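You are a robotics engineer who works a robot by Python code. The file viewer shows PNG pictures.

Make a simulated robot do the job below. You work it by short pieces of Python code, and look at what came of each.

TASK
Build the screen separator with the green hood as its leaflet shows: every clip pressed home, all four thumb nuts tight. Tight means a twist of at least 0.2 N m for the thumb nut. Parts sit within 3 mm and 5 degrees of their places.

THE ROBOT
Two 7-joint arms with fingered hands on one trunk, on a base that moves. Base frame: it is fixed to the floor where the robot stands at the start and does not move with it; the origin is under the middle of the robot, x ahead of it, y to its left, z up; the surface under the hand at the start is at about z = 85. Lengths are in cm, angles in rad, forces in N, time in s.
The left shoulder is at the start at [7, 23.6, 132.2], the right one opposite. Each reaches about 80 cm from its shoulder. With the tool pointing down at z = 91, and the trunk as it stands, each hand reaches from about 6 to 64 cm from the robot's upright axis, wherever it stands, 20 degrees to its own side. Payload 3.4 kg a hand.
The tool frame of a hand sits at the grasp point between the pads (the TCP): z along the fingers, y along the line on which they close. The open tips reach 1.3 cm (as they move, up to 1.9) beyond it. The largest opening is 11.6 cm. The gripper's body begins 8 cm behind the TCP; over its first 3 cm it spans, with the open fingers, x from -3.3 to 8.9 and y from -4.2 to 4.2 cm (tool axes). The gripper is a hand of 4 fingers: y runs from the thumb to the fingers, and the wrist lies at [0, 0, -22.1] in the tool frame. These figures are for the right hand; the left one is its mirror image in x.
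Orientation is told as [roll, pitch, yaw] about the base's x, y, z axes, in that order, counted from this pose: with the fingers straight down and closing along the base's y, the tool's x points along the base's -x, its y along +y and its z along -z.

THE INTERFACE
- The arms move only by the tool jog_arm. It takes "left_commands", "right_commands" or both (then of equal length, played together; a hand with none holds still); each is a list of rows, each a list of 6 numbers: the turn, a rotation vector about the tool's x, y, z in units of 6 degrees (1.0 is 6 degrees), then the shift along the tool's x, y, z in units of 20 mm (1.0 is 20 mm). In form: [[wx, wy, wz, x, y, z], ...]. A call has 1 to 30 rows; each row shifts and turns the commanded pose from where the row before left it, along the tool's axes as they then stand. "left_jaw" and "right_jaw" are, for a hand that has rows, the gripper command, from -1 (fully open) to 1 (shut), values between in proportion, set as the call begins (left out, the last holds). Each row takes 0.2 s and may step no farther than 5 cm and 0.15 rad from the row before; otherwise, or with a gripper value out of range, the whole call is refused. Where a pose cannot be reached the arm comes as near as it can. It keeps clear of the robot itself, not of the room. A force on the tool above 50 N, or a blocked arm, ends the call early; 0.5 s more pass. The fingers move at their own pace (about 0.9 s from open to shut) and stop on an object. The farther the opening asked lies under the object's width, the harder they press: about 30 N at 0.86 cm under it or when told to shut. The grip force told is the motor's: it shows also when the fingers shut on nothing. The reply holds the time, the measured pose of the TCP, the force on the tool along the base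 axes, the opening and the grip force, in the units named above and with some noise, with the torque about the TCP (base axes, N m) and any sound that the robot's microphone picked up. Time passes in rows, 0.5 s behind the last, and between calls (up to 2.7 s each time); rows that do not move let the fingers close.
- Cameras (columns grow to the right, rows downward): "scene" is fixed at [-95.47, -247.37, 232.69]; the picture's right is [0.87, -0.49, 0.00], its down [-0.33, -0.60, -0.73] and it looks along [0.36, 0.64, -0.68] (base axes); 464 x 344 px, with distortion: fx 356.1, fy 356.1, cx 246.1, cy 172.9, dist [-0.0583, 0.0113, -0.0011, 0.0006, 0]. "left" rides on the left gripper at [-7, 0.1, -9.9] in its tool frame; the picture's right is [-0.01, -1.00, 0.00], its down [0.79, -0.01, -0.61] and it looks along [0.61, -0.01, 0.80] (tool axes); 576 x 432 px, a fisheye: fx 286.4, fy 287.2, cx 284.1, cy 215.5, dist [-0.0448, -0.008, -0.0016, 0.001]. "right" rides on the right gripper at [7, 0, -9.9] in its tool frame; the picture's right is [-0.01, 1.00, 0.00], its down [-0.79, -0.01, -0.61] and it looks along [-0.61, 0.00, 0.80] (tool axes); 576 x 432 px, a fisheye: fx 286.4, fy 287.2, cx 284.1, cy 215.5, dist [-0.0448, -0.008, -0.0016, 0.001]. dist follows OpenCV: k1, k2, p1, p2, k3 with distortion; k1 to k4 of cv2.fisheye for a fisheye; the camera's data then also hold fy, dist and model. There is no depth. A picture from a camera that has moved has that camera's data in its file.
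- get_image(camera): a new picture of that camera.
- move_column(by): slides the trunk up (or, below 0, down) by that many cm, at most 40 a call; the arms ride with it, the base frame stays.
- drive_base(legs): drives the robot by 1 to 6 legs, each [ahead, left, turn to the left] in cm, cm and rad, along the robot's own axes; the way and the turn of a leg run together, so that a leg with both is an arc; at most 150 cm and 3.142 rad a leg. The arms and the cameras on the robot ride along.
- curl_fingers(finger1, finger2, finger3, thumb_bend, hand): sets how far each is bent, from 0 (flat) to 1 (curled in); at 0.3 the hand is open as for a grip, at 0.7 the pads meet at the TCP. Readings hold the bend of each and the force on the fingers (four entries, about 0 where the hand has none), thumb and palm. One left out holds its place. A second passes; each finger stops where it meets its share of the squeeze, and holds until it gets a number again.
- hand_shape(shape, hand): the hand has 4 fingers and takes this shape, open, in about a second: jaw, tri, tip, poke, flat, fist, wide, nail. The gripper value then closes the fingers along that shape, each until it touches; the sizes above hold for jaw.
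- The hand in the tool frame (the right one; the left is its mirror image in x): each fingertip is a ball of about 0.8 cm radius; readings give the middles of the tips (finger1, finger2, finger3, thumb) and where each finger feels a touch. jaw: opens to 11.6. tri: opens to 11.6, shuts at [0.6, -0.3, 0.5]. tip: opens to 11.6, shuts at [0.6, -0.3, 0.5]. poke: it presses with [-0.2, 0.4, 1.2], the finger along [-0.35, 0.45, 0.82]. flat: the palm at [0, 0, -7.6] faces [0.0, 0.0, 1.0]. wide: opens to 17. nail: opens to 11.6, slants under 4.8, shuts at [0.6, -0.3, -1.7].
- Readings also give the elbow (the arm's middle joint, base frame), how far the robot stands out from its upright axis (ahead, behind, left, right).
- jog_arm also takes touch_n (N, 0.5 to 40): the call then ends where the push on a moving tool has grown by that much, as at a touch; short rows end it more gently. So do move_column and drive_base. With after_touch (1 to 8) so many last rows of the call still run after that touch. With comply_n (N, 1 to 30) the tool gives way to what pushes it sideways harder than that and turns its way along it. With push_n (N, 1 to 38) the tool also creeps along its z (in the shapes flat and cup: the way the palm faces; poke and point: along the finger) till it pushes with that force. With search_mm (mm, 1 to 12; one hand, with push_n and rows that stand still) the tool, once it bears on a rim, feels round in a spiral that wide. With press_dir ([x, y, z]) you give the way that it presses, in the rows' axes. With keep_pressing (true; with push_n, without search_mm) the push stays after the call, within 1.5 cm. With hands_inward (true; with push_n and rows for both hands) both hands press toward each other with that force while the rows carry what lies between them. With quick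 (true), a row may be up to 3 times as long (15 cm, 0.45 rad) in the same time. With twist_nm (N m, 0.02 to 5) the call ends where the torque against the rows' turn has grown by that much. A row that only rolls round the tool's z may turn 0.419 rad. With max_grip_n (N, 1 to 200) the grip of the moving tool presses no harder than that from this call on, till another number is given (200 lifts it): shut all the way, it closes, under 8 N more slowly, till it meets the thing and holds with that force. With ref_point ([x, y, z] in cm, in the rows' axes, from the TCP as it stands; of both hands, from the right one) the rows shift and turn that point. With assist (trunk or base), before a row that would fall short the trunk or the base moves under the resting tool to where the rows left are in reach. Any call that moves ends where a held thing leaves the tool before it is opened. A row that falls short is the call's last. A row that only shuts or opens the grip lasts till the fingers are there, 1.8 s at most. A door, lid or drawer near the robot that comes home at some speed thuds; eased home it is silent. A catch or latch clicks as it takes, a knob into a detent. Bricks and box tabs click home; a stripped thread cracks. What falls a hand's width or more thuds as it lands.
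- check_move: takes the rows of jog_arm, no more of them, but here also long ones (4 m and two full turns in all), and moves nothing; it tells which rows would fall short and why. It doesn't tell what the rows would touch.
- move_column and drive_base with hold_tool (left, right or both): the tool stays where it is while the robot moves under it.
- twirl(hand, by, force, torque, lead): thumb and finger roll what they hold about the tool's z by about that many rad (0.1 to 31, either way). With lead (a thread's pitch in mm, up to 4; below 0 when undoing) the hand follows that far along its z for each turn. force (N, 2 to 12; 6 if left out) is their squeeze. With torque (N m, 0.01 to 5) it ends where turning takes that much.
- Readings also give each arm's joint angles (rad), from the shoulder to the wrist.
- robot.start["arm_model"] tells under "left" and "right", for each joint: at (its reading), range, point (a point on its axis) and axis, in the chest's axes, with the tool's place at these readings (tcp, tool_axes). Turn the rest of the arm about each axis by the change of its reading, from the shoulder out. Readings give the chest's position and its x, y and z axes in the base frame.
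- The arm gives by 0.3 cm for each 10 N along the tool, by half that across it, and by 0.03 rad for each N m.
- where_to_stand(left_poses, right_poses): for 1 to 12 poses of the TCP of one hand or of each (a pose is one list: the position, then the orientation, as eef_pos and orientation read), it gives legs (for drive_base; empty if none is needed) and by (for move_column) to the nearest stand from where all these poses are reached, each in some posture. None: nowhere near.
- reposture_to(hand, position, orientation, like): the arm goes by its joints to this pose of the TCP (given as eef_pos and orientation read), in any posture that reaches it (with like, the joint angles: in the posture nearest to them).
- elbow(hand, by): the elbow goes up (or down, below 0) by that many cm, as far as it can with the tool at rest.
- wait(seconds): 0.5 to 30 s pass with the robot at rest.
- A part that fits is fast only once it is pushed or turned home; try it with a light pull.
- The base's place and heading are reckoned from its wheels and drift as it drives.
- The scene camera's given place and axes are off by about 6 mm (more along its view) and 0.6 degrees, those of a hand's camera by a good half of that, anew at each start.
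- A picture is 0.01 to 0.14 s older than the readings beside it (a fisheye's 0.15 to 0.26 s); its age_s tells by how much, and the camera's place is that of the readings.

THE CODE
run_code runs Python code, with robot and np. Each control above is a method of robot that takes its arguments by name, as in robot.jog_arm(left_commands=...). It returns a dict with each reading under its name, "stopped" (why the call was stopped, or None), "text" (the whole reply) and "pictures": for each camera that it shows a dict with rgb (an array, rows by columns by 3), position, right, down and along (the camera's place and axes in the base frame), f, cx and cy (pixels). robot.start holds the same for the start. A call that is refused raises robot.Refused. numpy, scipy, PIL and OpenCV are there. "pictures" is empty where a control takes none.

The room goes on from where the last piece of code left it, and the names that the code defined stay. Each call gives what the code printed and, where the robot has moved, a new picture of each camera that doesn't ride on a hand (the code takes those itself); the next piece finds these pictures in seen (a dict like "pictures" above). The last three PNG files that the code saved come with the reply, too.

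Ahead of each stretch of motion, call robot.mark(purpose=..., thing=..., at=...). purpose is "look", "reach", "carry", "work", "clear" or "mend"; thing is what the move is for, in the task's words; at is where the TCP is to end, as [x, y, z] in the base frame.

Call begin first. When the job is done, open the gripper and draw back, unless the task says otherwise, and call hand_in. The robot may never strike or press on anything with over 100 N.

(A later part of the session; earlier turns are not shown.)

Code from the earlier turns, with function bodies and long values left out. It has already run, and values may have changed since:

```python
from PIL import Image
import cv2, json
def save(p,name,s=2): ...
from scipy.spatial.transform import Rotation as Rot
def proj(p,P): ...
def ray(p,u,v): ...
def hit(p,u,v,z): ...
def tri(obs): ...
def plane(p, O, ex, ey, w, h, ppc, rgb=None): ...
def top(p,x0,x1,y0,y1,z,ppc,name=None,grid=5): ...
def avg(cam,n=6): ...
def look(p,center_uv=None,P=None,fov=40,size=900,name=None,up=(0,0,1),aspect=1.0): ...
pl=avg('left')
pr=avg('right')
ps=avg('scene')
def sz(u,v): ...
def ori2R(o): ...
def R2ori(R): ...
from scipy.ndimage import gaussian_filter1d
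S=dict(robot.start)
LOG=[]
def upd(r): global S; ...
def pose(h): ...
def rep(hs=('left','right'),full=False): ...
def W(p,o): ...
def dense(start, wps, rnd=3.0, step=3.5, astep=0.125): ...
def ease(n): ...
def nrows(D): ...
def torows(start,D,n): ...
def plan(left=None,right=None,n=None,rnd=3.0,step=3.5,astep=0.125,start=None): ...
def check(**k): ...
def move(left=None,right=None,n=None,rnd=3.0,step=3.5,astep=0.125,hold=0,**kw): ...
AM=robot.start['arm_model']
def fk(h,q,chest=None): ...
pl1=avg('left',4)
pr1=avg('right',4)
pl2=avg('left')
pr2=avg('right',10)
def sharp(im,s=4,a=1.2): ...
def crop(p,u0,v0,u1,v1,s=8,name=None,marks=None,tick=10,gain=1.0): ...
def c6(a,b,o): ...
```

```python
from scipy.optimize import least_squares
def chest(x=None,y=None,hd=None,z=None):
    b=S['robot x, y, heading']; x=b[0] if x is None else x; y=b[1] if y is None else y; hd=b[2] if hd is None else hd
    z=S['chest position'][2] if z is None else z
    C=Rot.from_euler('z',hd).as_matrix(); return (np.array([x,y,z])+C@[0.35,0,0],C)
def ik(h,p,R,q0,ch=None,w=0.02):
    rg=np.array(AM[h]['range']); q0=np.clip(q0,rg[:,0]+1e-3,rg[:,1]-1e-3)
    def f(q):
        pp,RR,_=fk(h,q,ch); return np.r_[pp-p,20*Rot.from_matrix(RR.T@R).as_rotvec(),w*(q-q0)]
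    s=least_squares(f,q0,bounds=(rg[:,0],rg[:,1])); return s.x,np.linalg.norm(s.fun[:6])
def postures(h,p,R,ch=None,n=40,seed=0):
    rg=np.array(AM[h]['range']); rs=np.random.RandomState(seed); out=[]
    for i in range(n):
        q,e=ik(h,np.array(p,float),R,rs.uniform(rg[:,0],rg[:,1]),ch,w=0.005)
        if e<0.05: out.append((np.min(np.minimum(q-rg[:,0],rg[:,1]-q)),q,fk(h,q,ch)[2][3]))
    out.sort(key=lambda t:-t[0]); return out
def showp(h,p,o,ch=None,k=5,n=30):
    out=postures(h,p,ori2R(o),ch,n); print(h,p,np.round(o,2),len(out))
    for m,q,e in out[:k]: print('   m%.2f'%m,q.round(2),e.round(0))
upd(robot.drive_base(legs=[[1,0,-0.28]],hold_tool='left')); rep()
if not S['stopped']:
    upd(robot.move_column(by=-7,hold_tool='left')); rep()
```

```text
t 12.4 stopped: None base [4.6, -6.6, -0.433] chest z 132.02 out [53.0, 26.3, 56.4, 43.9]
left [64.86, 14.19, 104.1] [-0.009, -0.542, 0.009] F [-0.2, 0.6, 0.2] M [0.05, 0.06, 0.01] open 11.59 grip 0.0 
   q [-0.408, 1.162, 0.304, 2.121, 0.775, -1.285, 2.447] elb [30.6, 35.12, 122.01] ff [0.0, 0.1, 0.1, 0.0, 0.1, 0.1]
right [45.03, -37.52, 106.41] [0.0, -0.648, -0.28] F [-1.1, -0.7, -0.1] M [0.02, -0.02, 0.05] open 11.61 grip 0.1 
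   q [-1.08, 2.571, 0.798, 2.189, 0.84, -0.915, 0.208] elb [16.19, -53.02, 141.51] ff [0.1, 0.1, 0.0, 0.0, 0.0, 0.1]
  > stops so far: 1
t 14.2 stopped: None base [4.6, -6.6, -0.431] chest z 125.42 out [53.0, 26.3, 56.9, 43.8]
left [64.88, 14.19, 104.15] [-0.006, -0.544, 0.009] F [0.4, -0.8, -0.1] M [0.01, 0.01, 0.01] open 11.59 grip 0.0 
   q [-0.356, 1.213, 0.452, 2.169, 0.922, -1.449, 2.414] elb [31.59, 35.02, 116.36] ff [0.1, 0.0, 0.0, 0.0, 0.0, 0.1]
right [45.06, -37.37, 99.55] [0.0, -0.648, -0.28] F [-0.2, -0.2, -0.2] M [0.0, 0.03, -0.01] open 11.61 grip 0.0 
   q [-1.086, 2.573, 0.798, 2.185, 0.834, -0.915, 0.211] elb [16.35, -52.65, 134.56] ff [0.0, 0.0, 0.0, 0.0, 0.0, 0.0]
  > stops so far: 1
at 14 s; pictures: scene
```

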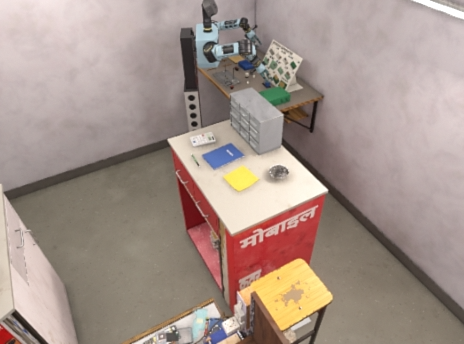

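```python
pl3=avg('left');pr3=avg('right',4)
top(pl3,62,83,-4,34,85,36,'c3.png',grid=2); save(pr3,'r.png')
d=np.pi/180
check(left=[W([72.6,25.5,97],[0,0,-104*d]),W([72.6,25.5,86.5],[0,0,-104*d]),W([72.6,25.5,100],[0,0,-104*d]),W([31,-9.7,102],[0,0,-90*d]),W([31,-9.7,87],[0,0,-90*d])])
check(left=[W([74,4.8,98],[0,0,-155*d]),W([74,4.8,88],[0,0,-155*d]),W([72,6,102],[0,0,-155*d]),W([24.3,-9.7,102],[0,0,-90*d]),W([24.3,-9.7,88],[0,0,-90*d])])
showp('left',[72.6,25.5,86.5],[0,0,-104*d]);showp('left',[31,-9.7,87],[0,0,-90*d]);showp('left',[24.3,-9.7,102],[0,0,-90*d])
showp('right',[51,-27,88],[0,0,0]);showp('right',[28,6,89],[0,0,0]);showp('right',[41,-49.5,89],[0,0,0])
```

```text
44 rows: left hand would fall short: row 22, 23, 24, 25 (row 22: joint 4 at its end (1 is at the shoulder); short by 4.9 cm and 0.035 rad; another posture of the arm reaches the last pose; with assist the robot looks for a place from which the rows are in reach)
left fingertips at the last pose, as now bent (base frame): [[37.5, -11.5, 86.5], [37.5, -7.7, 86.5], [24.3, -7.7, 86.4], [24.3, -11.5, 86.4]]
49 rows: left hand would fall short: row 23, 24, 25, 26, 27, 28 (row 23: joint 4 at its end (1 is at the shoulder); short by 2.6 cm and 0.052 rad; another posture of the arm reaches the last pose; with assist the robot looks for a place from which the rows are in reach)
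left fingertips at the last pose, as now bent (base frame): [[30.8, -11.5, 87.4], [30.8, -7.7, 87.4], [17.6, -7.6, 87.4], [17.6, -11.4, 87.4]]
left [72.6, 25.5, 86.5] [ 0.    0.   -1.82] 16
   m0.69 [1.25 0.29 1.73 0.72 1.73 1.3  2.27] [ 47.  11. 117.]
   m0.69 [ 1.3   1.04 -1.83  0.72  1.87 -1.15 -0.17] [ 44.  25. 120.]
   m0.64 [ 1.18  0.29  1.57  0.72 -1.24 -1.37 -0.85] [ 47.  11. 116.]
   m0.59 [ 0.79  0.94 -0.64  0.72  1.1  -1.41 -0.2 ] [ 43.  24. 115.]
   m0.56 [ 0.75  0.9  -0.48  0.72  0.97 -1.45 -0.22] [ 43.  24. 114.]
left [31, -9.7, 87] [ 0.    0.   -1.57] 17
   m0.19 [ 0.8   0.71 -1.54  2.33  0.82 -1.62  2.02] [ 42.  19. 110.]
   m0.19 [ 0.57  0.69 -1.34  2.33 -2.43  1.73 -1.24] [ 39.  20. 106.]
   m0.19 [ 1.71  0.39 -2.33  2.33 -2.01  0.98 -0.68] [ 48.   8. 127.]
   m0.19 [ 0.83  0.71 -1.57  2.33 -2.31  1.6  -1.1 ] [ 43.  18. 110.]
   m0.19 [ 1.56  0.5  -2.21  2.33 -2.06  1.13 -0.77] [ 49.  11. 123.]
left [24.3, -9.7, 102] [ 0.    0.   -1.57] 0
right [51, -27, 88] [0 0 0] 12
   m0.44 [ 1.03  0.04 -1.25  1.09 -2.17  1.56  2.1 ] [ 24. -40. 112.]
   m0.42 [ 1.    0.03 -1.2   1.09  0.91 -1.58 -1.06] [ 23. -40. 112.]
   m0.41 [ 1.52  0.01 -2.04  1.09 -1.39  1.13  2.2 ] [ 27. -41. 123.]
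   m0.38 [ 0.94  0.   -1.09  1.09  0.8  -1.63 -1.1 ] [ 23. -39. 110.]
   m0.37 [ 1.58 -0.03 -2.15  1.09  1.87 -1.07 -0.96] [ 27. -40. 124.]
right [28, 6, 89] [0 0 0] 0
right [41, -49.5, 89] [0 0 0] 13
   m0.67 [ 1.24  0.79 -1.56  1.52 -1.79  1.34  1.88] [ 12. -56. 119.]
   m0.49 [ 1.61  0.72 -2.08  1.51  1.63 -1.09 -1.24] [ 15. -56. 125.]
   m0.45 [ 1.63  0.71 -2.11  1.51 -1.49  1.07  1.9 ] [ 15. -56. 125.]
   m0.41 [ 0.85  0.7  -0.99  1.52 -2.11  1.6   1.78] [ 11. -53. 112.]
   m0.40 [ 0.83  0.69 -0.96  1.52 -2.12  1.61  1.78] [ 11. -53. 111.]
at 14 s; pictures: scene, c3.png, r.png
```

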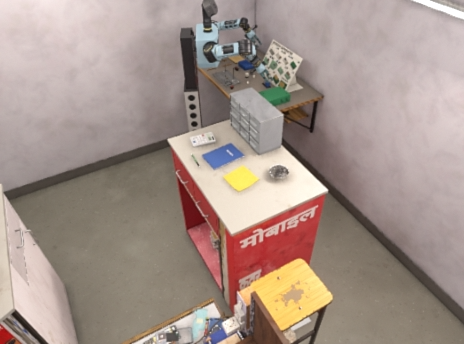

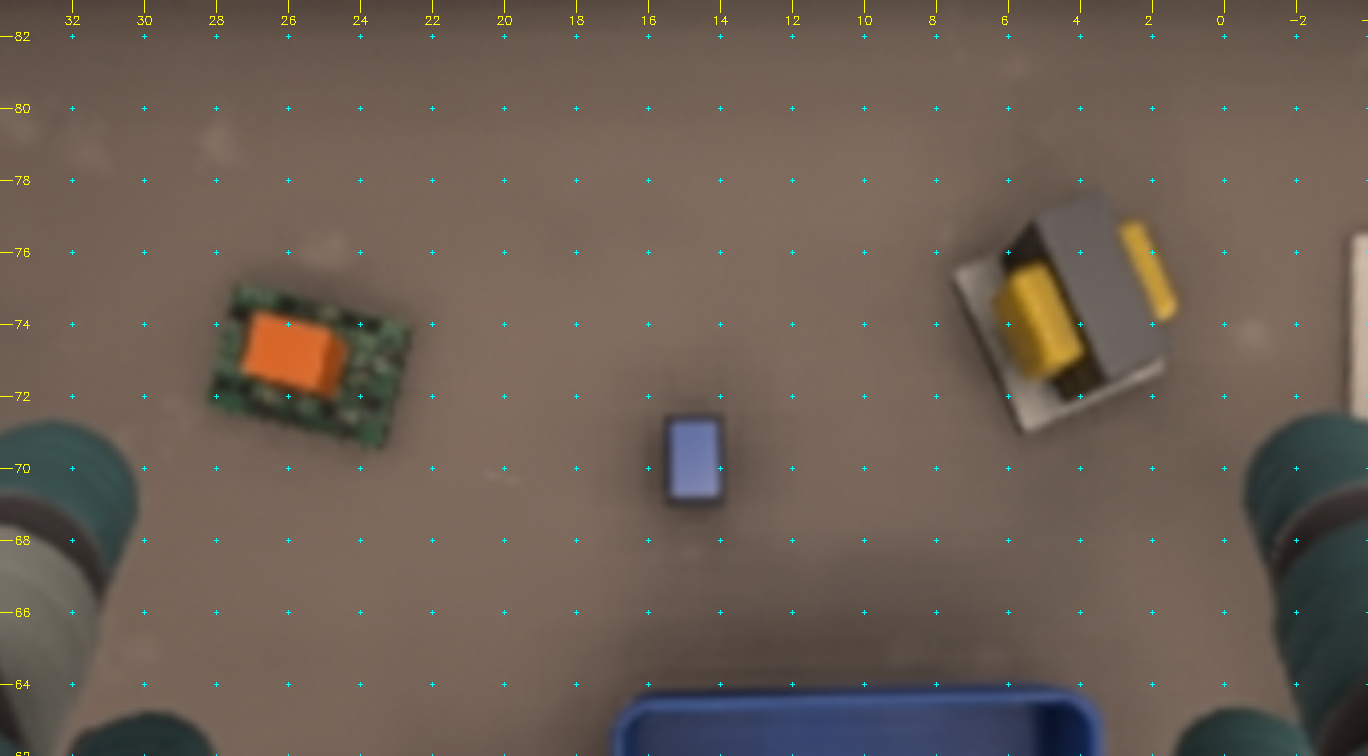

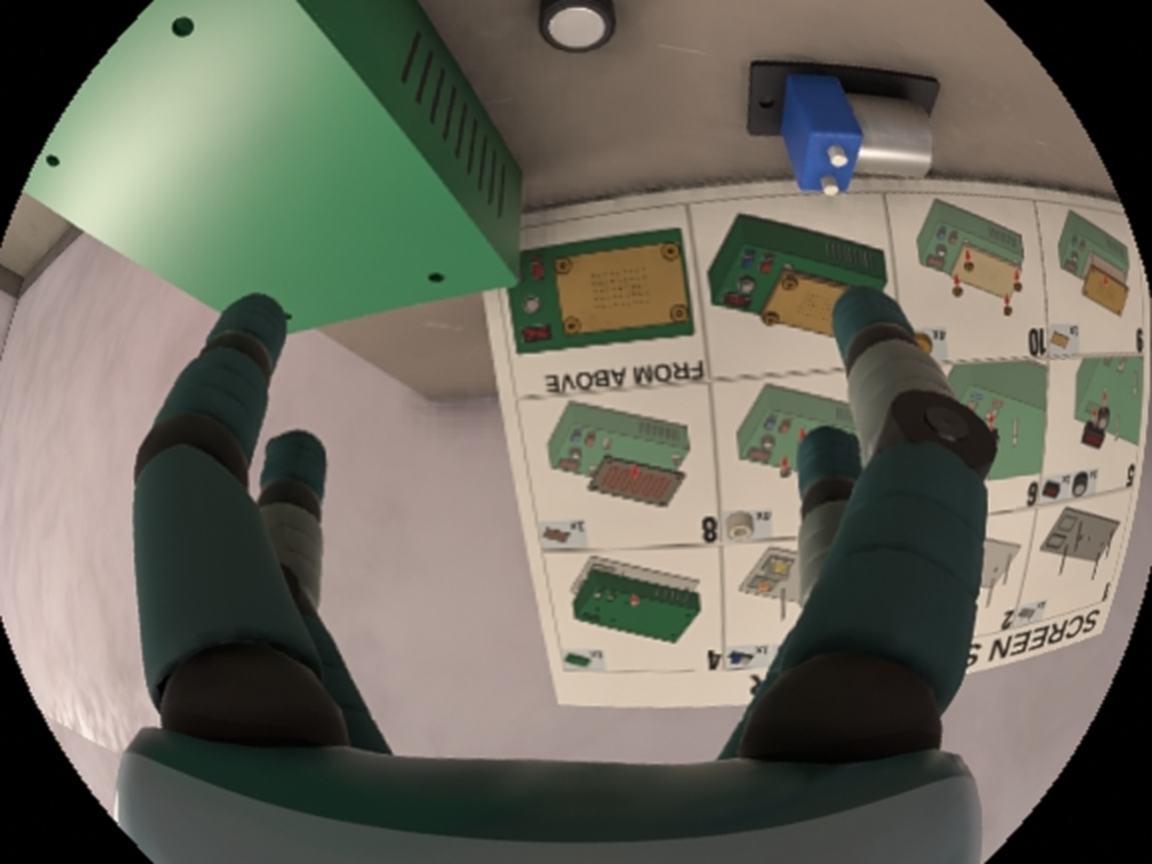

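```python
def J(op): return float(np.clip(1-op/5.8,-1,1))
upd(robot.hand_shape(shape='tip',hand='left'))
print(S['left_fingertips'],S['left_opening'])
move(left=[W([72.8,24.7,94.5],[0,0,-104*d])],left_jaw=J(4.2)); rep(('left',))
print(S['left_fingertips'],S['left_bend'])
pl4=avg('left'); save(pl4,'l.png')
top(pl4,67,79,19,32,85.2,70,'c3.png',grid=1);
```

```text
[[-1.93, 6.67, 0.49], [1.83, 6.61, 0.47], [1.86, -6.54, 0.49], [-1.85, -6.58, 0.47]] 11.59
t 19.0 stopped: None base [4.6, -6.6, -0.431] chest z 125.16 out [54.8, 26.3, 62.4, 43.9]
left [72.66, 24.88, 94.53] [0.001, 0.0, -1.816] F [0.7, 0.0, -0.3] M [0.0, 0.0, 0.03] open 4.33 grip 0.1 
   q [-1.159, 2.115, 0.449, 0.972, 2.238, -1.11, -0.147] elb [44.37, 25.45, 128.97] ff [0.0, 0.0, 0.0, 0.0, 0.0, 0.1]
  > left joints allow a turn about the tool's z of: [2.793, -3.316]
  > stops so far: 1
[[-1.89, 2.88, 0.45], [1.86, 2.94, 0.44], [1.97, -2.95, 0.43], [-1.85, -2.86, 0.53]] [0.56, 0.56, 0.56, 0.55]
at 19 s; pictures: scene, l.png, c3.png
```

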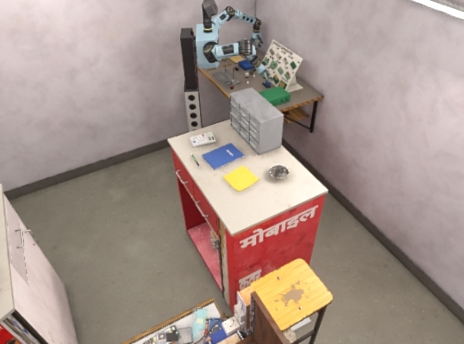

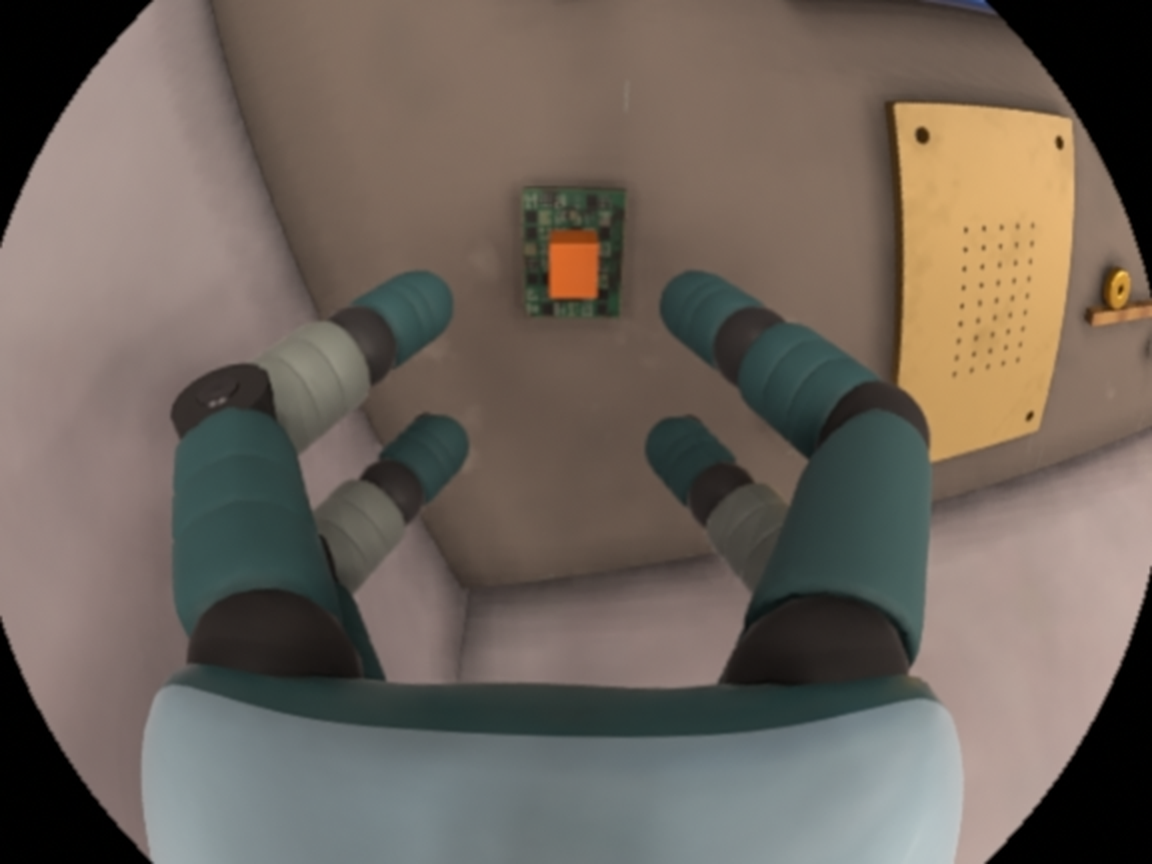

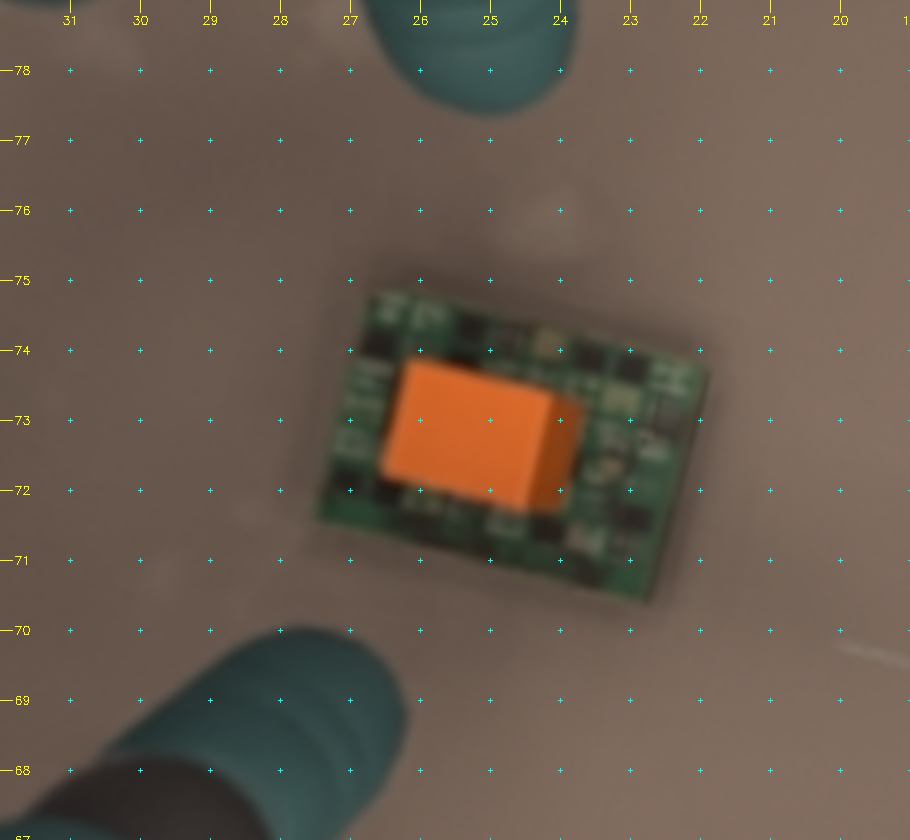

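```python
print(S['left_shape'])
def patch(p,X,half,ppc=30,z=None):
    return plane(p,[X[0]+half,X[1]+half,X[2]],[0,-1,0],[-1,0,0],2*half,2*half,ppc)
def blob(p,X,r,search=0.8,dark=True,ppc=30):
    X=np.array(X,float)
    half=search+2.2*r; g=patch(p,X,half,ppc).astype(np.float32).mean(2)
    if not dark: g=255-g
    resp=cv2.GaussianBlur(g,(0,0),r*ppc*1.3)-cv2.GaussianBlur(g,(0,0),r*ppc*0.6)
    n=g.shape[0]; yy,xx=np.mgrid[:n,:n]; c=(n-1)/2
    resp[np.hypot(yy-c,xx-c)>search*ppc]=-1e9
    i,j=np.unravel_index(resp.argmax(),resp.shape); ci,cj=float(i),float(j)
    for it in range(4):
        rr=np.hypot(yy-ci,xx-cj); bg=np.median(g[(rr>1.6*r*ppc)&(rr<2.1*r*ppc)])
        w=np.clip(bg-g,0,None)*(rr<1.6*r*ppc); w=np.clip(w-0.25*w.max(),0,0.5*w.max())
        ci=(w*yy).sum()/w.sum(); cj=(w*xx).sum()/w.sum()
    return np.array([X[0]+half-(ci+.5)/ppc,X[1]+half-(cj+.5)/ppc,X[2]])
def match(p0,X,p,half=1.2,search=1.0,ppc=25):
    a=patch(p0,X,half,ppc).astype(np.float32); b=patch(p,X,half+search,ppc).astype(np.float32)
    a=a-cv2.GaussianBlur(a,(0,0),ppc*0.8); b=b-cv2.GaussianBlur(b,(0,0),ppc*0.8)
    r=cv2.matchTemplate(b,a,cv2.TM_CCOEFF_NORMED); i,j=np.unravel_index(r.argmax(),r.shape)
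    def sub(m,c,pp): return 0.5*(m-pp)/(m-2*c+pp)
    di=sub(r[i-1,j],r[i,j],r[i+1,j]) if 0<i<r.shape[0]-1 else 0; dj=sub(r[i,j-1],r[i,j],r[i,j+1]) if 0<j<r.shape[1]-1 else 0
    c=(r.shape[0]-1)/2
    return np.array([X[0]-(i+di-c)/ppc,X[1]-(j+dj-c)/ppc,X[2]]),r.max()
PIC={}  # name -> (hand, stand, pic)
for n,h,s,p in [('l0','left',0,pl),('l1','left',1,pl1),('l2','left',1,pl2),('l3','left',2,pl3),('l4','left',2,pl4),('r0','right',0,pr),('r1','right',1,pr1),('r2','right',1,pr2),('r3','right',2,pr3)]:
    PIC[n]=(h,s,p)
ims=[top(PIC[n][2],46,62,19,41,85.5,28,grid=2) for n in ('l0','l1','l3','l4')]
Image.fromarray(np.vstack([np.hstack(ims[:2]),np.hstack(ims[2:])])).save('c1.png')
ims=[crop(pl4,180,120,380,250,4),crop(pl3,100,120,460,250,2.2222)]
Image.fromarray(ims[0]).save('c2.png')
```

```text
tip
at 19 s; pictures: c1.png, c2.png
```

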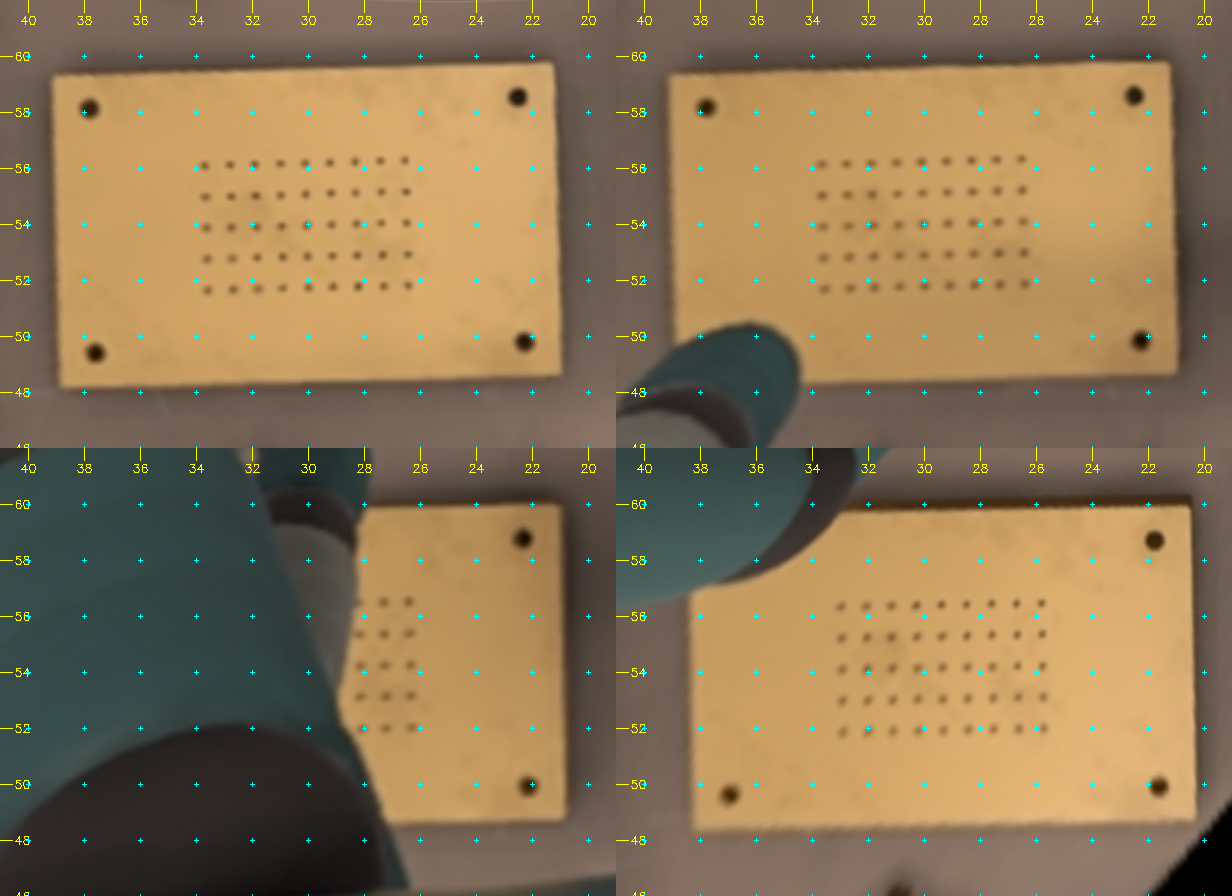

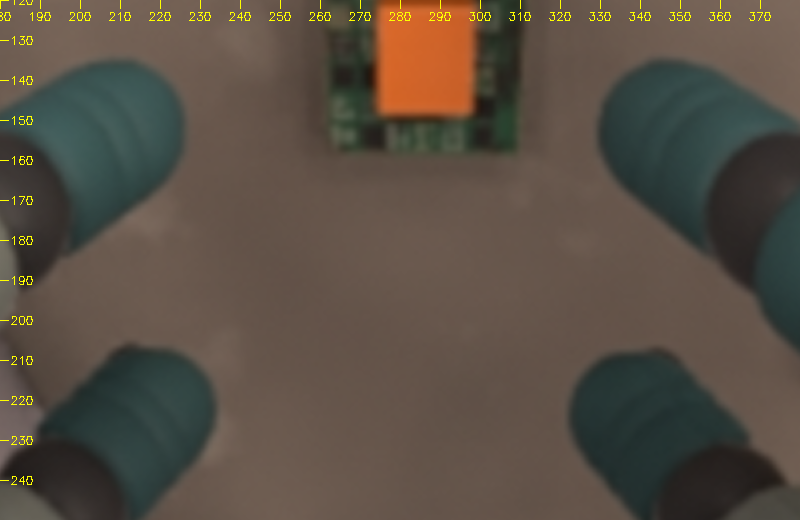

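```python
def Cm(p): 
    C=np.array([p['right'],p['down'],p['along']]).T; u,s,vt=np.linalg.svd(C); return u@vt
def logpose(t,h):
    for r in [robot.start]+LOG:
        if abs(r['time']-t)<0.06: return np.array(r[h+'_eef_pos']),ori2R(r[h+'_orientation'])
MS={'left':[],'right':[]}
for n,t in [('l0',0),('l1',4.7),('l2',7.4),('l3',14.2),('l4',19.0),('r0',0),('r1',4.7),('r2',7.4),('r3',14.2)]:
    h,s,p=PIC[n]; tp,tR=logpose(t,h); MS[h].append((tR.T@(p['position']-tp),tR.T@Cm(p))); print(n,MS[h][-1][0].round(2),MS[h][-1][1].T.round(4).ravel())
MOUNT={}
def setmount():
    for h in MS: MOUNT[h]=(np.mean([m[0] for m in MS[h]],0),Rot.from_matrix([m[1] for m in MS[h]]).mean().as_matrix())
setmount(); print(MOUNT)
OBS={}  # point id -> {pic: (u,v)}
X0={}
def addobs(pid,n,X=None,uv=None):
    p=PIC[n][2]
    if uv is None: uv=proj(p,X)
    OBS.setdefault(pid,{})[n]=np.array(uv,float)
    if X is not None and pid not in X0: X0[pid]=np.array(X,float)
off={'l0':(0,0),'l1':(0.05,0),'l2':(0.1,0),'l3':(0.2,-0.15),'l4':(0.15,-0.7)}
feat={'tpA':((58.15,37.8),.33,['l0','l1']),'tpB':((58.55,22.5),.33,['l0','l1','l2','l3','l4']),'tpC':((49.4,37.6),.33,['l0','l4']),'tpD':((49.8,22.3),.33,['l0','l1','l2','l3','l4']),
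 'd1':((56.3,26.5),.15,['l0','l1','l2','l3','l4']),'d2':((51.8,26.4),.15,['l0','l1','l2','l3','l4']),'d3':((56.1,33.7),.15,['l0','l1','l4']),'d4':((51.65,33.6),.15,['l0','l1','l4'])}
for pid,(xy,r,ns) in feat.items():
    for n in ns:
        X=blob(PIC[n][2],[xy[0]+off[n][0],xy[1]+off[n][1],85.5],r,search=0.35); addobs(pid,n,X); print(pid,n,X.round(2),end='; ')
    print()
for pid,X in {'box':(72.65,24.75,86.75),'scuff1':(76.0,24.3,85.0),'scuff2':(78.9,27.4,85.),'scuff3':(69.75,19.4,85.)}.items():
    addobs(pid,'l4',X)
    for n in ('l2','l3'):
        Y,sc=match(pl4,X,PIC[n][2],half=1.1); print(pid,n,Y.round(2),round(sc,2)); 
        if sc>0.6: addobs(pid,n,Y)
```

```text
l0 [-6.97 -0.01 -9.88] [-8.700e-03 -1.000e+00 -5.000e-04  7.950e-01 -6.600e-03 -6.066e-01
  6.066e-01 -5.600e-03  7.950e-01]
l1 [-7.07  0.03 -9.91] [-0.008  -1.      0.001   0.7945 -0.0069 -0.6072  0.6072 -0.004   0.7945]
l2 [ -6.87  -0.07 -10.01] [-6.900e-03 -1.000e+00 -8.000e-04  7.953e-01 -5.000e-03 -6.062e-01
  6.062e-01 -4.800e-03  7.953e-01]
l3 [-6.92  0.15 -9.85] [-8.300e-03 -1.000e+00  6.000e-04  7.947e-01 -6.900e-03 -6.070e-01
  6.069e-01 -4.600e-03  7.947e-01]
l4 [-6.96  0.26 -9.87] [-9.000e-03 -1.000e+00 -7.000e-04  7.961e-01 -6.700e-03 -6.051e-01
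  6.051e-01 -6.000e-03  7.962e-01]
r0 [ 6.81  0.07 -9.95] [-0.0089  1.     -0.0016 -0.795  -0.008  -0.6066 -0.6066 -0.0041  0.795 ]
r1 [  7.07  -0.   -10.05] [-0.0108  0.9999 -0.0024 -0.7946 -0.0101 -0.607  -0.607  -0.0047  0.7947]
r2 [ 6.8   0.01 -9.89] [-0.0075  1.     -0.0015 -0.7957 -0.0069 -0.6056 -0.6056 -0.0033  0.7958]
r3 [ 6.99  0.1  -9.96] [-0.0085  1.     -0.0014 -0.7931 -0.0076 -0.609  -0.609  -0.0041  0.7931]
{'left': (array([-6.95845172,  0.07249688, -9.9041495 ]), array([[-8.14269089e-03,  7.95118652e-01,  6.06399230e-01],
       [-9.99966845e-01, -6.42796763e-03, -4.99905642e-03],
       [-7.69283814e-05, -6.06419830e-01,  7.95144631e-01]])), 'right': (array([ 6.91568232,  0.04332371, -9.96147256]), array([[-0.00893939, -0.79461288, -0.60705062],
       [ 0.99995854, -0.00815566, -0.00404979],
       [-0.00173288, -0.60706165,  0.79465285]]))}
tpA l0 [58.11 37.8  85.5 ]; tpA l1 [58.15 37.77 85.5 ]; 
tpB l0 [58.52 22.5  85.5 ]; tpB l1 [58.57 22.48 85.5 ]; tpB l2 [58.61 22.39 85.5 ]; tpB l3 [58.76 22.31 85.5 ]; tpB l4 [58.69 21.76 85.5 ]; 
tpC l0 [49.38 37.58 85.5 ]; tpC l4 [49.6  36.92 85.5 ]; 
tpD l0 [49.77 22.26 85.5 ]; tpD l1 [49.82 22.25 85.5 ]; tpD l2 [49.8  22.18 85.5 ]; tpD l3 [49.91 22.13 85.5 ]; tpD l4 [49.89 21.6  85.5 ]; 
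d1 l0 [56.27 26.53 85.5 ]; d1 l1 [56.31 26.52 85.5 ]; d1 l2 [56.36 26.46 85.5 ]; d1 l3 [56.51 26.4  85.5 ]; d1 l4 [56.45 25.8  85.5 ]; 
d2 l0 [51.8  26.42 85.5 ]; d2 l1 [51.85 26.39 85.5 ]; d2 l2 [51.88 26.34 85.5 ]; d2 l3 [52.01 26.3  85.5 ]; d2 l4 [51.99 25.72 85.5 ]; 
d3 l0 [56.07 33.69 85.5 ]; d3 l1 [56.12 33.65 85.5 ]; d3 l4 [56.33 32.96 85.5 ]; 
d4 l0 [51.63 33.57 85.5 ]; d4 l1 [51.66 33.54 85.5 ]; d4 l4 [51.85 32.89 85.5 ]; 
box l2 [72.59 25.48 86.75] 0.95
box l3 [72.79 25.39 86.75] 0.95
scuff1 l2 [75.28 25.3  85.  ] 0.71
scuff1 l3 [75.04 23.41 85.  ] 0.73
scuff2 l2 [78.87 28.03 85.  ] 0.56
scuff2 l3 [79.12 27.92 85.  ] 0.56
scuff3 l2 [69.7  20.08 85.  ] 0.58
scuff3 l3 [69.86 19.96 85.  ] 0.58
at 19 s; pictures: none, as the robot has not moved
```

```python
import time
t0=time.time()
qs=[robot.get_image(camera='left')['pictures']['left'] for i in range(12)]
print(time.time()-t0)
print(np.array([q['position'] for q in qs])); print(np.std([q['along'] for q in qs],0), np.std([q['rgb'].astype(float) for q in qs],0).mean())
print(np.array([q['along'] for q in qs])[:4])
```

```text
9.032344818115234
[[ 71.21  18.07 104.4 ]
 [ 71.21  18.07 104.4 ]
 [ 71.21  18.07 104.4 ]
 [ 71.21  18.07 104.4 ]
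 [ 71.21  18.07 104.4 ]
 [ 71.21  18.07 104.4 ]
 [ 71.21  18.07 104.4 ]
 [ 71.21  18.07 104.4 ]
 [ 71.21  18.07 104.4 ]
 [ 71.21  18.07 104.4 ]
 [ 71.21  18.07 104.4 ]
 [ 71.21  18.07 104.4 ]]
[2.77555756e-17 1.11022302e-16 1.11022302e-16] 3.1188975419704654
[[ 0.1419  0.5882 -0.7962]
 [ 0.1419  0.5882 -0.7962]
 [ 0.1419  0.5882 -0.7962]
 [ 0.1419  0.5882 -0.7962]]
at 19 s; pictures: none, as the robot has not moved
```

```python
from scipy.ndimage import map_coordinates
DELTA={'left':np.zeros(6),'right':np.zeros(6)}   # tool-frame shift (cm), rotation (rad)
MOUNT['left']=(np.array([-6.97,0.08,-9.9]),MOUNT['left'][1]); MOUNT['right']=(np.array([6.96,0.03,-9.93]),MOUNT['right'][1])
def tool_of(h,p):
    raw=p.get('raw',p); R=Cm(raw)@MOUNT[h][1].T; return raw['position']-R@MOUNT[h][0],R
def cam_at(h,p,tp,tR,dl=None):
    dl=DELTA[h] if dl is None else dl
    C=tR@Rot.from_rotvec(dl[3:]).as_matrix()@MOUNT[h][1]
    q=dict(p); q['raw']=p.get('raw',p); q.update(position=tp+tR@(MOUNT[h][0]+dl[:3]),right=C[:,0],down=C[:,1],along=C[:,2]); return q
def cal(h,p,dl=None): return cam_at(h,p,*tool_of(h,p),dl)
def intool(h,p,dl=None): return cam_at(h,p,np.zeros(3),np.eye(3),dl)
def tipedge(p,c,r,a0,span=65):
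    g=p['rgb'].astype(float); g=(g[...,1]-g[...,0])/(g.sum(2)+30)
    out=[]
    for a in np.radians(np.arange(a0-span,a0+span+1,10)):
        rr=np.arange(0.55*r,1.45*r,0.1); u=c[0]+rr*np.cos(a); v=c[1]-rr*np.sin(a)
        pr_=gaussian_filter1d(map_coordinates(g,[v,u],order=1),8,order=1); k=pr_.argmin(); out.append((u[k],v[k]))
    return np.array(out)
TIPS=[]
for c,r,a0,X in [((209,152),17,10,(-1.9,2.92,0.47)),((347,152),17,170,(-1.9,-2.92,0.47)),((218,222),15,0,(1.9,2.92,0.47)),((338,222),15,180,(1.9,-2.92,0.47))]:
    TIPS.append(('left','l4',np.array(X),tipedge(pl4,c,r,a0)))
for c,r,a0,X in [((134,157),16,30,(-1.9,6.6,0.49)),((426,158),16,150,(-1.9,-6.6,0.49)),((152,222),14,20,(1.9,6.6,0.49)),((407,223),14,160,(1.9,-6.6,0.49))]:
    TIPS.append(('left','l3',np.array(X),tipedge(pl3,c,r,a0,50)))
for c,r,a0,X in [((128,162),16,30,(1.9,-6.6,0.49)),((432,158),16,150,(1.9,6.6,0.49)),((148,229),14,20,(-1.9,-6.6,0.49)),((413,227),14,160,(-1.9,6.6,0.49))]:
    TIPS.append(('right','r2',np.array(X),tipedge(pr2,c,r,a0,50)))
ims=[]
for n in ('l4','l3','r2'):
    im=crop(PIC[n][2],105,125,455,255,4)
    for h,m,X,E in TIPS:
        if m==n:
            for e in E: cv2.circle(im,tuple(np.round((e-[105,125])*4).astype(int)),1,(255,255,0),-1)
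            cv2.drawMarker(im,tuple(np.round((proj(intool(h,PIC[n][2]),X)-[105,125])*4).astype(int)),(255,0,0),0,8)
    ims.append(im)
Image.fromarray(np.vstack(ims)).save('c1.png')
```

```text
at 19 s; pictures: c1.png
```

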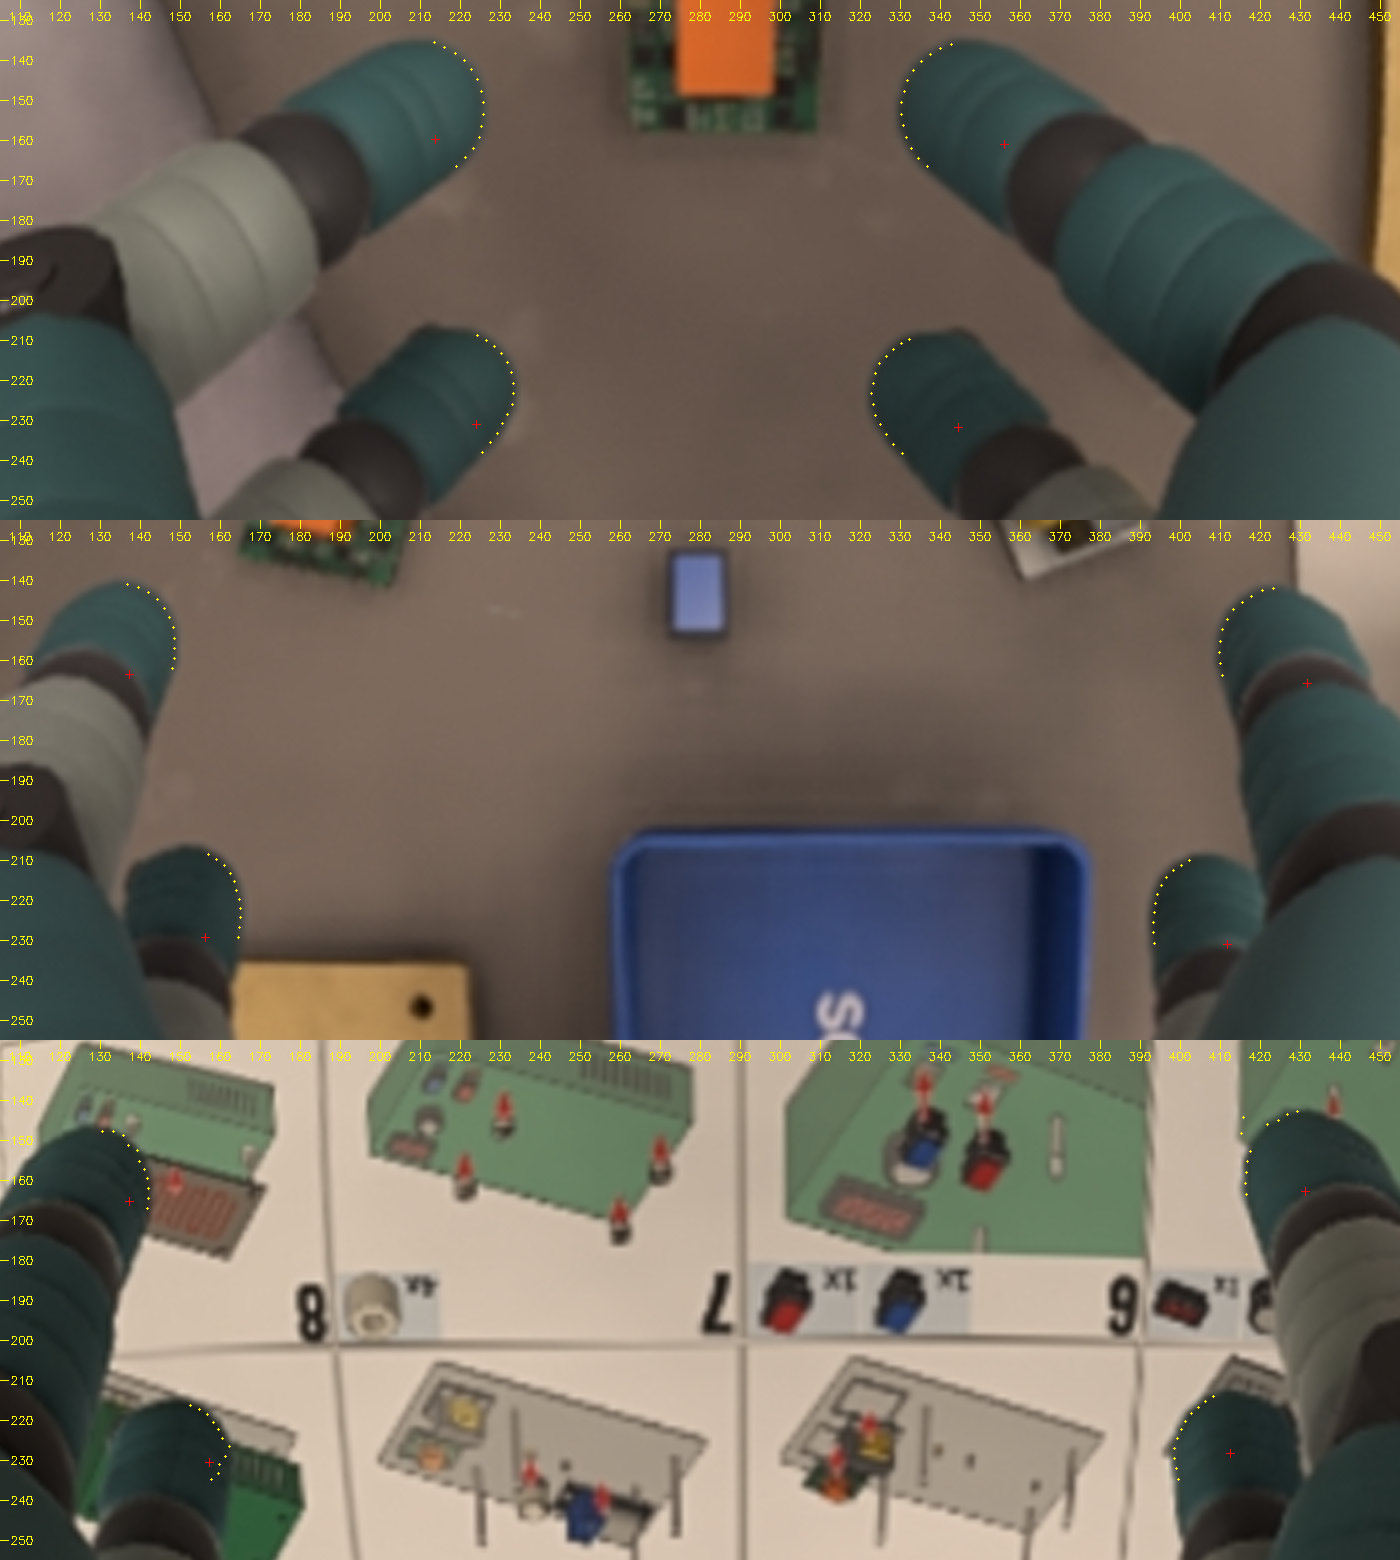

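```python
for k_ in ('scuff1',): OBS.pop(k_,None)
TIPS=[t for t in TIPS if t[0]=='left']
for n,c,r,a0,X in [('r0',(128,162),16,30,(1.9,-6.6,0.49)),('r1',(432,158),16,150,(1.9,6.6,0.49)),('r3',(148,229),14,20,(-1.9,-6.6,0.49)),('r1',(413,227),14,160,(-1.9,6.6,0.49))]:
    TIPS.append(('right',n,np.array(X),tipedge(PIC[n][2],c,r,a0,50)))
DRIFT={}
def drifted(p,dr):
    Rz=Rot.from_euler('z',dr[2]).as_matrix(); q=dict(p); c=np.array([30,0,0.])
    q['position']=Rz@(p['position']-c)+c+[dr[0],dr[1],dr[3] if len(dr)>3 else 0]
    for k in ('right','down','along'): q[k]=Rz@p[k]
    return q
def BA(ref,tipw=1.0,zpri={},verbose=True):
    global DELTA,DRIFT,PTS
    pids=[k for k in OBS if len(OBS[k])>=2]; names=sorted({n for k in pids for n in OBS[k]})
    stands=sorted({PIC[n][1] for n in names}-{ref})
    TP={n:tool_of(PIC[n][0],PIC[n][2]) for n in names}
    o1=13; o2=o1+4*len(stands); o3=o2+6*len(names)
    x0=np.zeros(o3+3*len(pids)); x0[:6]=DELTA['left'];x0[6:12]=DELTA['right'];x0[12]=0.75
    x0[o3:]=np.ravel([X0[k] for k in pids])
    byn={n:[(i,OBS[k][n]) for i,k in enumerate(pids) if n in OBS[k]] for n in names}
    TR=[]
    for h,n,X,E in TIPS:
        q=dict(PIC[n][2],right=np.array([1.,0,0]),down=np.array([0,1.,0]),along=np.array([0,0,1.])); TR.append(np.array([ray(q,*e) for e in E]))
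    def f(x,parts=False):
        dl={'left':x[:6],'right':x[6:12]}; X=x[o3:].reshape(-1,3); res=[];pp={}
        for j,n in enumerate(names):
            h,s,p=PIC[n]; e=x[o2+6*j:o2+6*j+6]; tp,tR=TP[n]
            q=cam_at(h,p,tp+e[:3],tR@Rot.from_rotvec(e[3:]).as_matrix(),dl[h])
            if s!=ref: i=stands.index(s); q=drifted(q,x[o1+4*i:o1+4*i+4])
            r=proj(q,X[[i for i,_ in byn[n]]])-np.array([uv for _,uv in byn[n]]); pp[n]=r
            res+= [r.ravel()/0.35, e[:3]/0.03, e[3:]/0.001]
        for (h,n,Xt,E),rays in zip(TIPS,TR):
            q=intool(h,PIC[n][2],dl[h]); c=np.array([q['right'],q['down'],q['along']])@(Xt-q['position'])
            r=np.linalg.norm(np.cross(rays,c),axis=1)-x[12]; pp[(n,tuple(Xt))]=r; res.append(r/0.12*tipw)
        for h in dl: res+=[dl[h][:3]/0.3,dl[h][3:]/0.005]
        res.append((x[o1:o2].reshape(-1,4)/[0.4,0.4,0.006,0.02]).ravel()); res.append([(x[12]-0.77)/0.05])
        res.append([(X[pids.index(k),2]-z)/s for k,(z,s) in zpri.items() if k in pids])
        return pp if parts else np.concatenate(res)
    s=least_squares(f,x0,loss='soft_l1',x_scale='jac'); x=s.x
    sd=np.sqrt(np.diag(np.linalg.pinv(s.jac.T@s.jac)))
    DELTA={'left':x[:6],'right':x[6:12]}; DRIFT={st:x[o1+4*i:o1+4*i+4] for i,st in enumerate(stands)}; DRIFT[ref]=np.zeros(4)
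    PTS={k:x[o3+3*i:o3+3*i+3] for i,k in enumerate(pids)}
    if verbose:
        print('L',x[:6].round(4),sd[:6].round(4));print('R',x[6:12].round(4),sd[6:12].round(4),'r',x[12].round(3)); print({k:v.round(3) for k,v in DRIFT.items()})
        print({(k if isinstance(k,str) else k[0]):round(float(np.sqrt((v**2).mean())),2) for k,v in f(x,True).items()})
        print('; '.join('%s %s'%(k,v.round(2)) for k,v in PTS.items()))
BA(2,tipw=0.01); BA(2)
```

```text
L [ 0.2208 -0.2512 -0.1593  0.0003  0.0016  0.0029] [0.12   0.0875 0.1463 0.0038 0.0034 0.0031]
R [-0.      0.0025  0.0015 -0.      0.     -0.    ] [0.2986 0.2984 0.299  0.005  0.005  0.005 ] r 0.77
{0: array([ 0.113,  0.017, -0.004,  0.002]), 1: array([ 0.056,  0.02 , -0.004,  0.004]), 2: array([0., 0., 0., 0.])}
{'l0': 0.04, 'l1': 0.08, 'l2': 0.07, 'l3': 0.05, 'l4': 0.07, 'r0': 0.34, 'r1': 0.01, 'r3': 0.37}
tpA [58.16 37.47 85.57]; tpB [58.46 22.12 85.56]; tpC [49.43 37.3  85.65]; tpD [49.69 21.95 85.63]; d1 [56.23 26.19 85.58]; d2 [51.75 26.11 85.59]; d3 [56.09 33.37 85.57]; d4 [51.64 33.28 85.61]; box [72.5  25.15 86.68]
L [ 0.226  -0.3218 -0.235  -0.0013  0.0013  0.0024] [0.0477 0.0414 0.066  0.0025 0.0027 0.0025]
R [-3.609e-01  2.380e-01  4.537e-01 -5.000e-04  2.000e-04 -2.000e-03] [0.0733 0.0789 0.0684 0.0046 0.0048 0.0042] r 0.756
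{0: array([ 0.062,  0.019, -0.004,  0.002]), 1: array([ 0.041,  0.019, -0.004,  0.003]), 2: array([0., 0., 0., 0.])}
{'l0': 0.04, 'l1': 0.07, 'l2': 0.08, 'l3': 0.02, 'l4': 0.02, 'r0': 0.1, 'r1': 0.01, 'r3': 0.02}
tpA [58.09 37.49 85.61]; tpB [58.41 22.11 85.6 ]; tpC [49.33 37.33 85.63]; tpD [49.61 21.93 85.65]; d1 [56.17 26.18 85.61]; d2 [51.68 26.1  85.6 ]; d3 [56.02 33.39 85.58]; d4 [51.55 33.29 85.61]; box [72.46 25.16 86.72]
at 19 s; pictures: none, as the robot has not moved
```

```python
CUR={}
def shot(h,name=None,n=4):
    p=avg(h,n)
    CUR[h]=tool_of(h,p)+(S['time'],)
    if name: PIC[name]=(h,STAND,p)
    return cal(h,p)
STAND=2
def pose(h):
    if h not in CUR or CUR[h][2]!=S['time']:
        p=robot.get_image(camera=h)['pictures'][h]; CUR[h]=tool_of(h,p)+(S['time'],)
    return CUR[h][0].copy(),CUR[h][1].copy()
def P_(n): 
    h,s,p=PIC[n]; q=cal(h,p); return drifted(q,DRIFT[s]) if s in DRIFT else q
def sample(p,P):
    uv=proj(p,P); g=p['rgb'].astype(float)
    return np.stack([map_coordinates(g[...,i],[uv[...,1],uv[...,0]],order=3,mode='nearest') for i in range(3)],-1)
def rect(c,yaw,L,Wd):
    c=np.array(c,float);a=np.array([np.cos(yaw),np.sin(yaw),0]);b=np.array([-a[1],a[0],0])
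    k=[c+a*L/2*i+b*Wd/2*j for i,j in [(1,1),(1,-1),(-1,-1),(-1,1),(1,1)]]
    return np.vstack([np.linspace(k[i],k[i+1],8) for i in range(4)])
def circ(c,r):
    t=np.linspace(0,2*np.pi,33); return np.array(c,float)+r*np.stack([np.cos(t),np.sin(t),0*t],1)
def edgefind(p,P,N,sr,col=None,sg=0.04):
    ts=np.arange(-sr,sr+1e-6,0.01); g=sample(p,P[:,None,:]+ts[None,:,None]*N[:,None,:])
    dg=gaussian_filter1d(g,sg/0.01,axis=1,order=1,mode='nearest')
    m=np.linalg.norm(dg,axis=2) if col is None else -dg@np.array(col,float)
    k=m.argmax(1); return P+ts[k][:,None]*N,m.max(1)
def fitrect(p,c,yaw,L,Wd,sr=0.25,col=None,sides='ABCD',fix=False,frac=0.8,mask=None):
    # A:+long end, B:-long end, C:+side, D:-side ; col: weights of colour that is higher inside
    x=np.array([c[0],c[1],yaw,L,Wd],float)
    for it in range(3):
        a=np.array([np.cos(x[2]),np.sin(x[2]),0]);b=np.array([-a[1],a[0],0]);cc=np.array([x[0],x[1],c[2]]);E=[];K=[]
        t=np.linspace(-frac/2,frac/2,14)[:,None]
        for s,(n_,h_,tg,ln) in {'A':(a,x[3]/2,b,x[4]),'B':(-a,x[3]/2,b,x[4]),'C':(b,x[4]/2,a,x[3]),'D':(-b,x[4]/2,a,x[3])}.items():
            if s in sides:
                e,m=edgefind(p,cc+n_*h_+t*tg*ln,np.tile(n_,(14,1)),sr if it==0 else sr*0.6,col)
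                if mask is not None: e=e[mask(e)]
                E+=list(e);K+=[s]*len(e)
        E=np.array(E);K=np.array(K)
        def f(y):
            a=np.array([np.cos(y[2]),np.sin(y[2])]);b=np.array([-a[1],a[0]]);dd=E[:,:2]-y[:2];u=dd@a;v=dd@b
            return np.r_[np.select([K=='A',K=='B',K=='C',K=='D'],[u-y[3]/2,-u-y[3]/2,v-y[4]/2,-v-y[4]/2])/0.02,(y[3:]-[L,Wd])/(0.001 if fix else 0.5)]
        s=least_squares(f,x,loss='cauchy'); x=s.x
    return dict(c=np.array([x[0],x[1],c[2]]),yaw=x[2],L=x[3],W=x[4],err=np.median(np.abs(s.fun))*0.02)
def fitcirc(p,c,r,sr=0.25,col=None,arc=(0,360),fix=False,mask=None):
    x=np.array([c[0],c[1],r],float); t=np.radians(np.linspace(*arc,48)); N=np.stack([np.cos(t),np.sin(t),0*t],1)
    for it in range(3):
        E,m=edgefind(p,np.array([x[0],x[1],c[2]])+x[2]*N,N,sr if it==0 else sr*.6,col)
        if mask is not None: E=E[mask(E)]
        s=least_squares(lambda y:np.r_[(np.linalg.norm(E[:,:2]-y[:2],axis=1)-y[2])/0.02,(y[2]-r)/(0.001 if fix else .5)],x,loss='cauchy'); x=s.x
    return dict(c=np.array([x[0],x[1],c[2]]),r=x[2],err=np.median(np.abs(s.fun))*0.02)
def pr_(n,f): print(n,{k:(np.round(np.degrees(v),2) if k=='yaw' else np.round(v,3)).tolist() for k,v in f.items()})
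q=P_('l4')
f1=fitrect(q,[72.46,25.16,86.72],76*d,2.0,1.6,col=[1,0,-1],sides='ACD');pr_('box',f1)
f1b=fitrect(q,[72.46,25.16,86.72],76*d,2.0,1.6);pr_('box',f1b)
f2=fitrect(q,[72.46,25.16,85.25],76*d,4.9,3.4,col=[-1,0.6,0]);pr_('pcb',f2)
crop(q,240,80,335,170,10,'c1.png',marks=[rect(f1b['c'],f1b['yaw'],f1b['L'],f1b['W']),rect(f2['c'],f2['yaw'],f2['L'],f2['W'])]);
ims=[top(P_(n),19,37,-16,-2,85.6,40,grid=2) for n in ('r0','r1','l0')]
Image.fromarray(np.hstack(ims)).save('c2.png')
```

```text
box {'c': [72.481, 25.149, 86.72], 'yaw': 75.71, 'L': 2.0, 'W': 1.621, 'err': 0.002}
box {'c': [72.478, 25.159, 86.72], 'yaw': 75.97, 'L': 1.977, 'W': 1.62, 'err': 0.001}
pcb {'c': [72.478, 25.062, 85.25], 'yaw': 75.14, 'L': 5.062, 'W': 3.505, 'err': 0.016}
at 19 s; pictures: c1.png, c2.png
```

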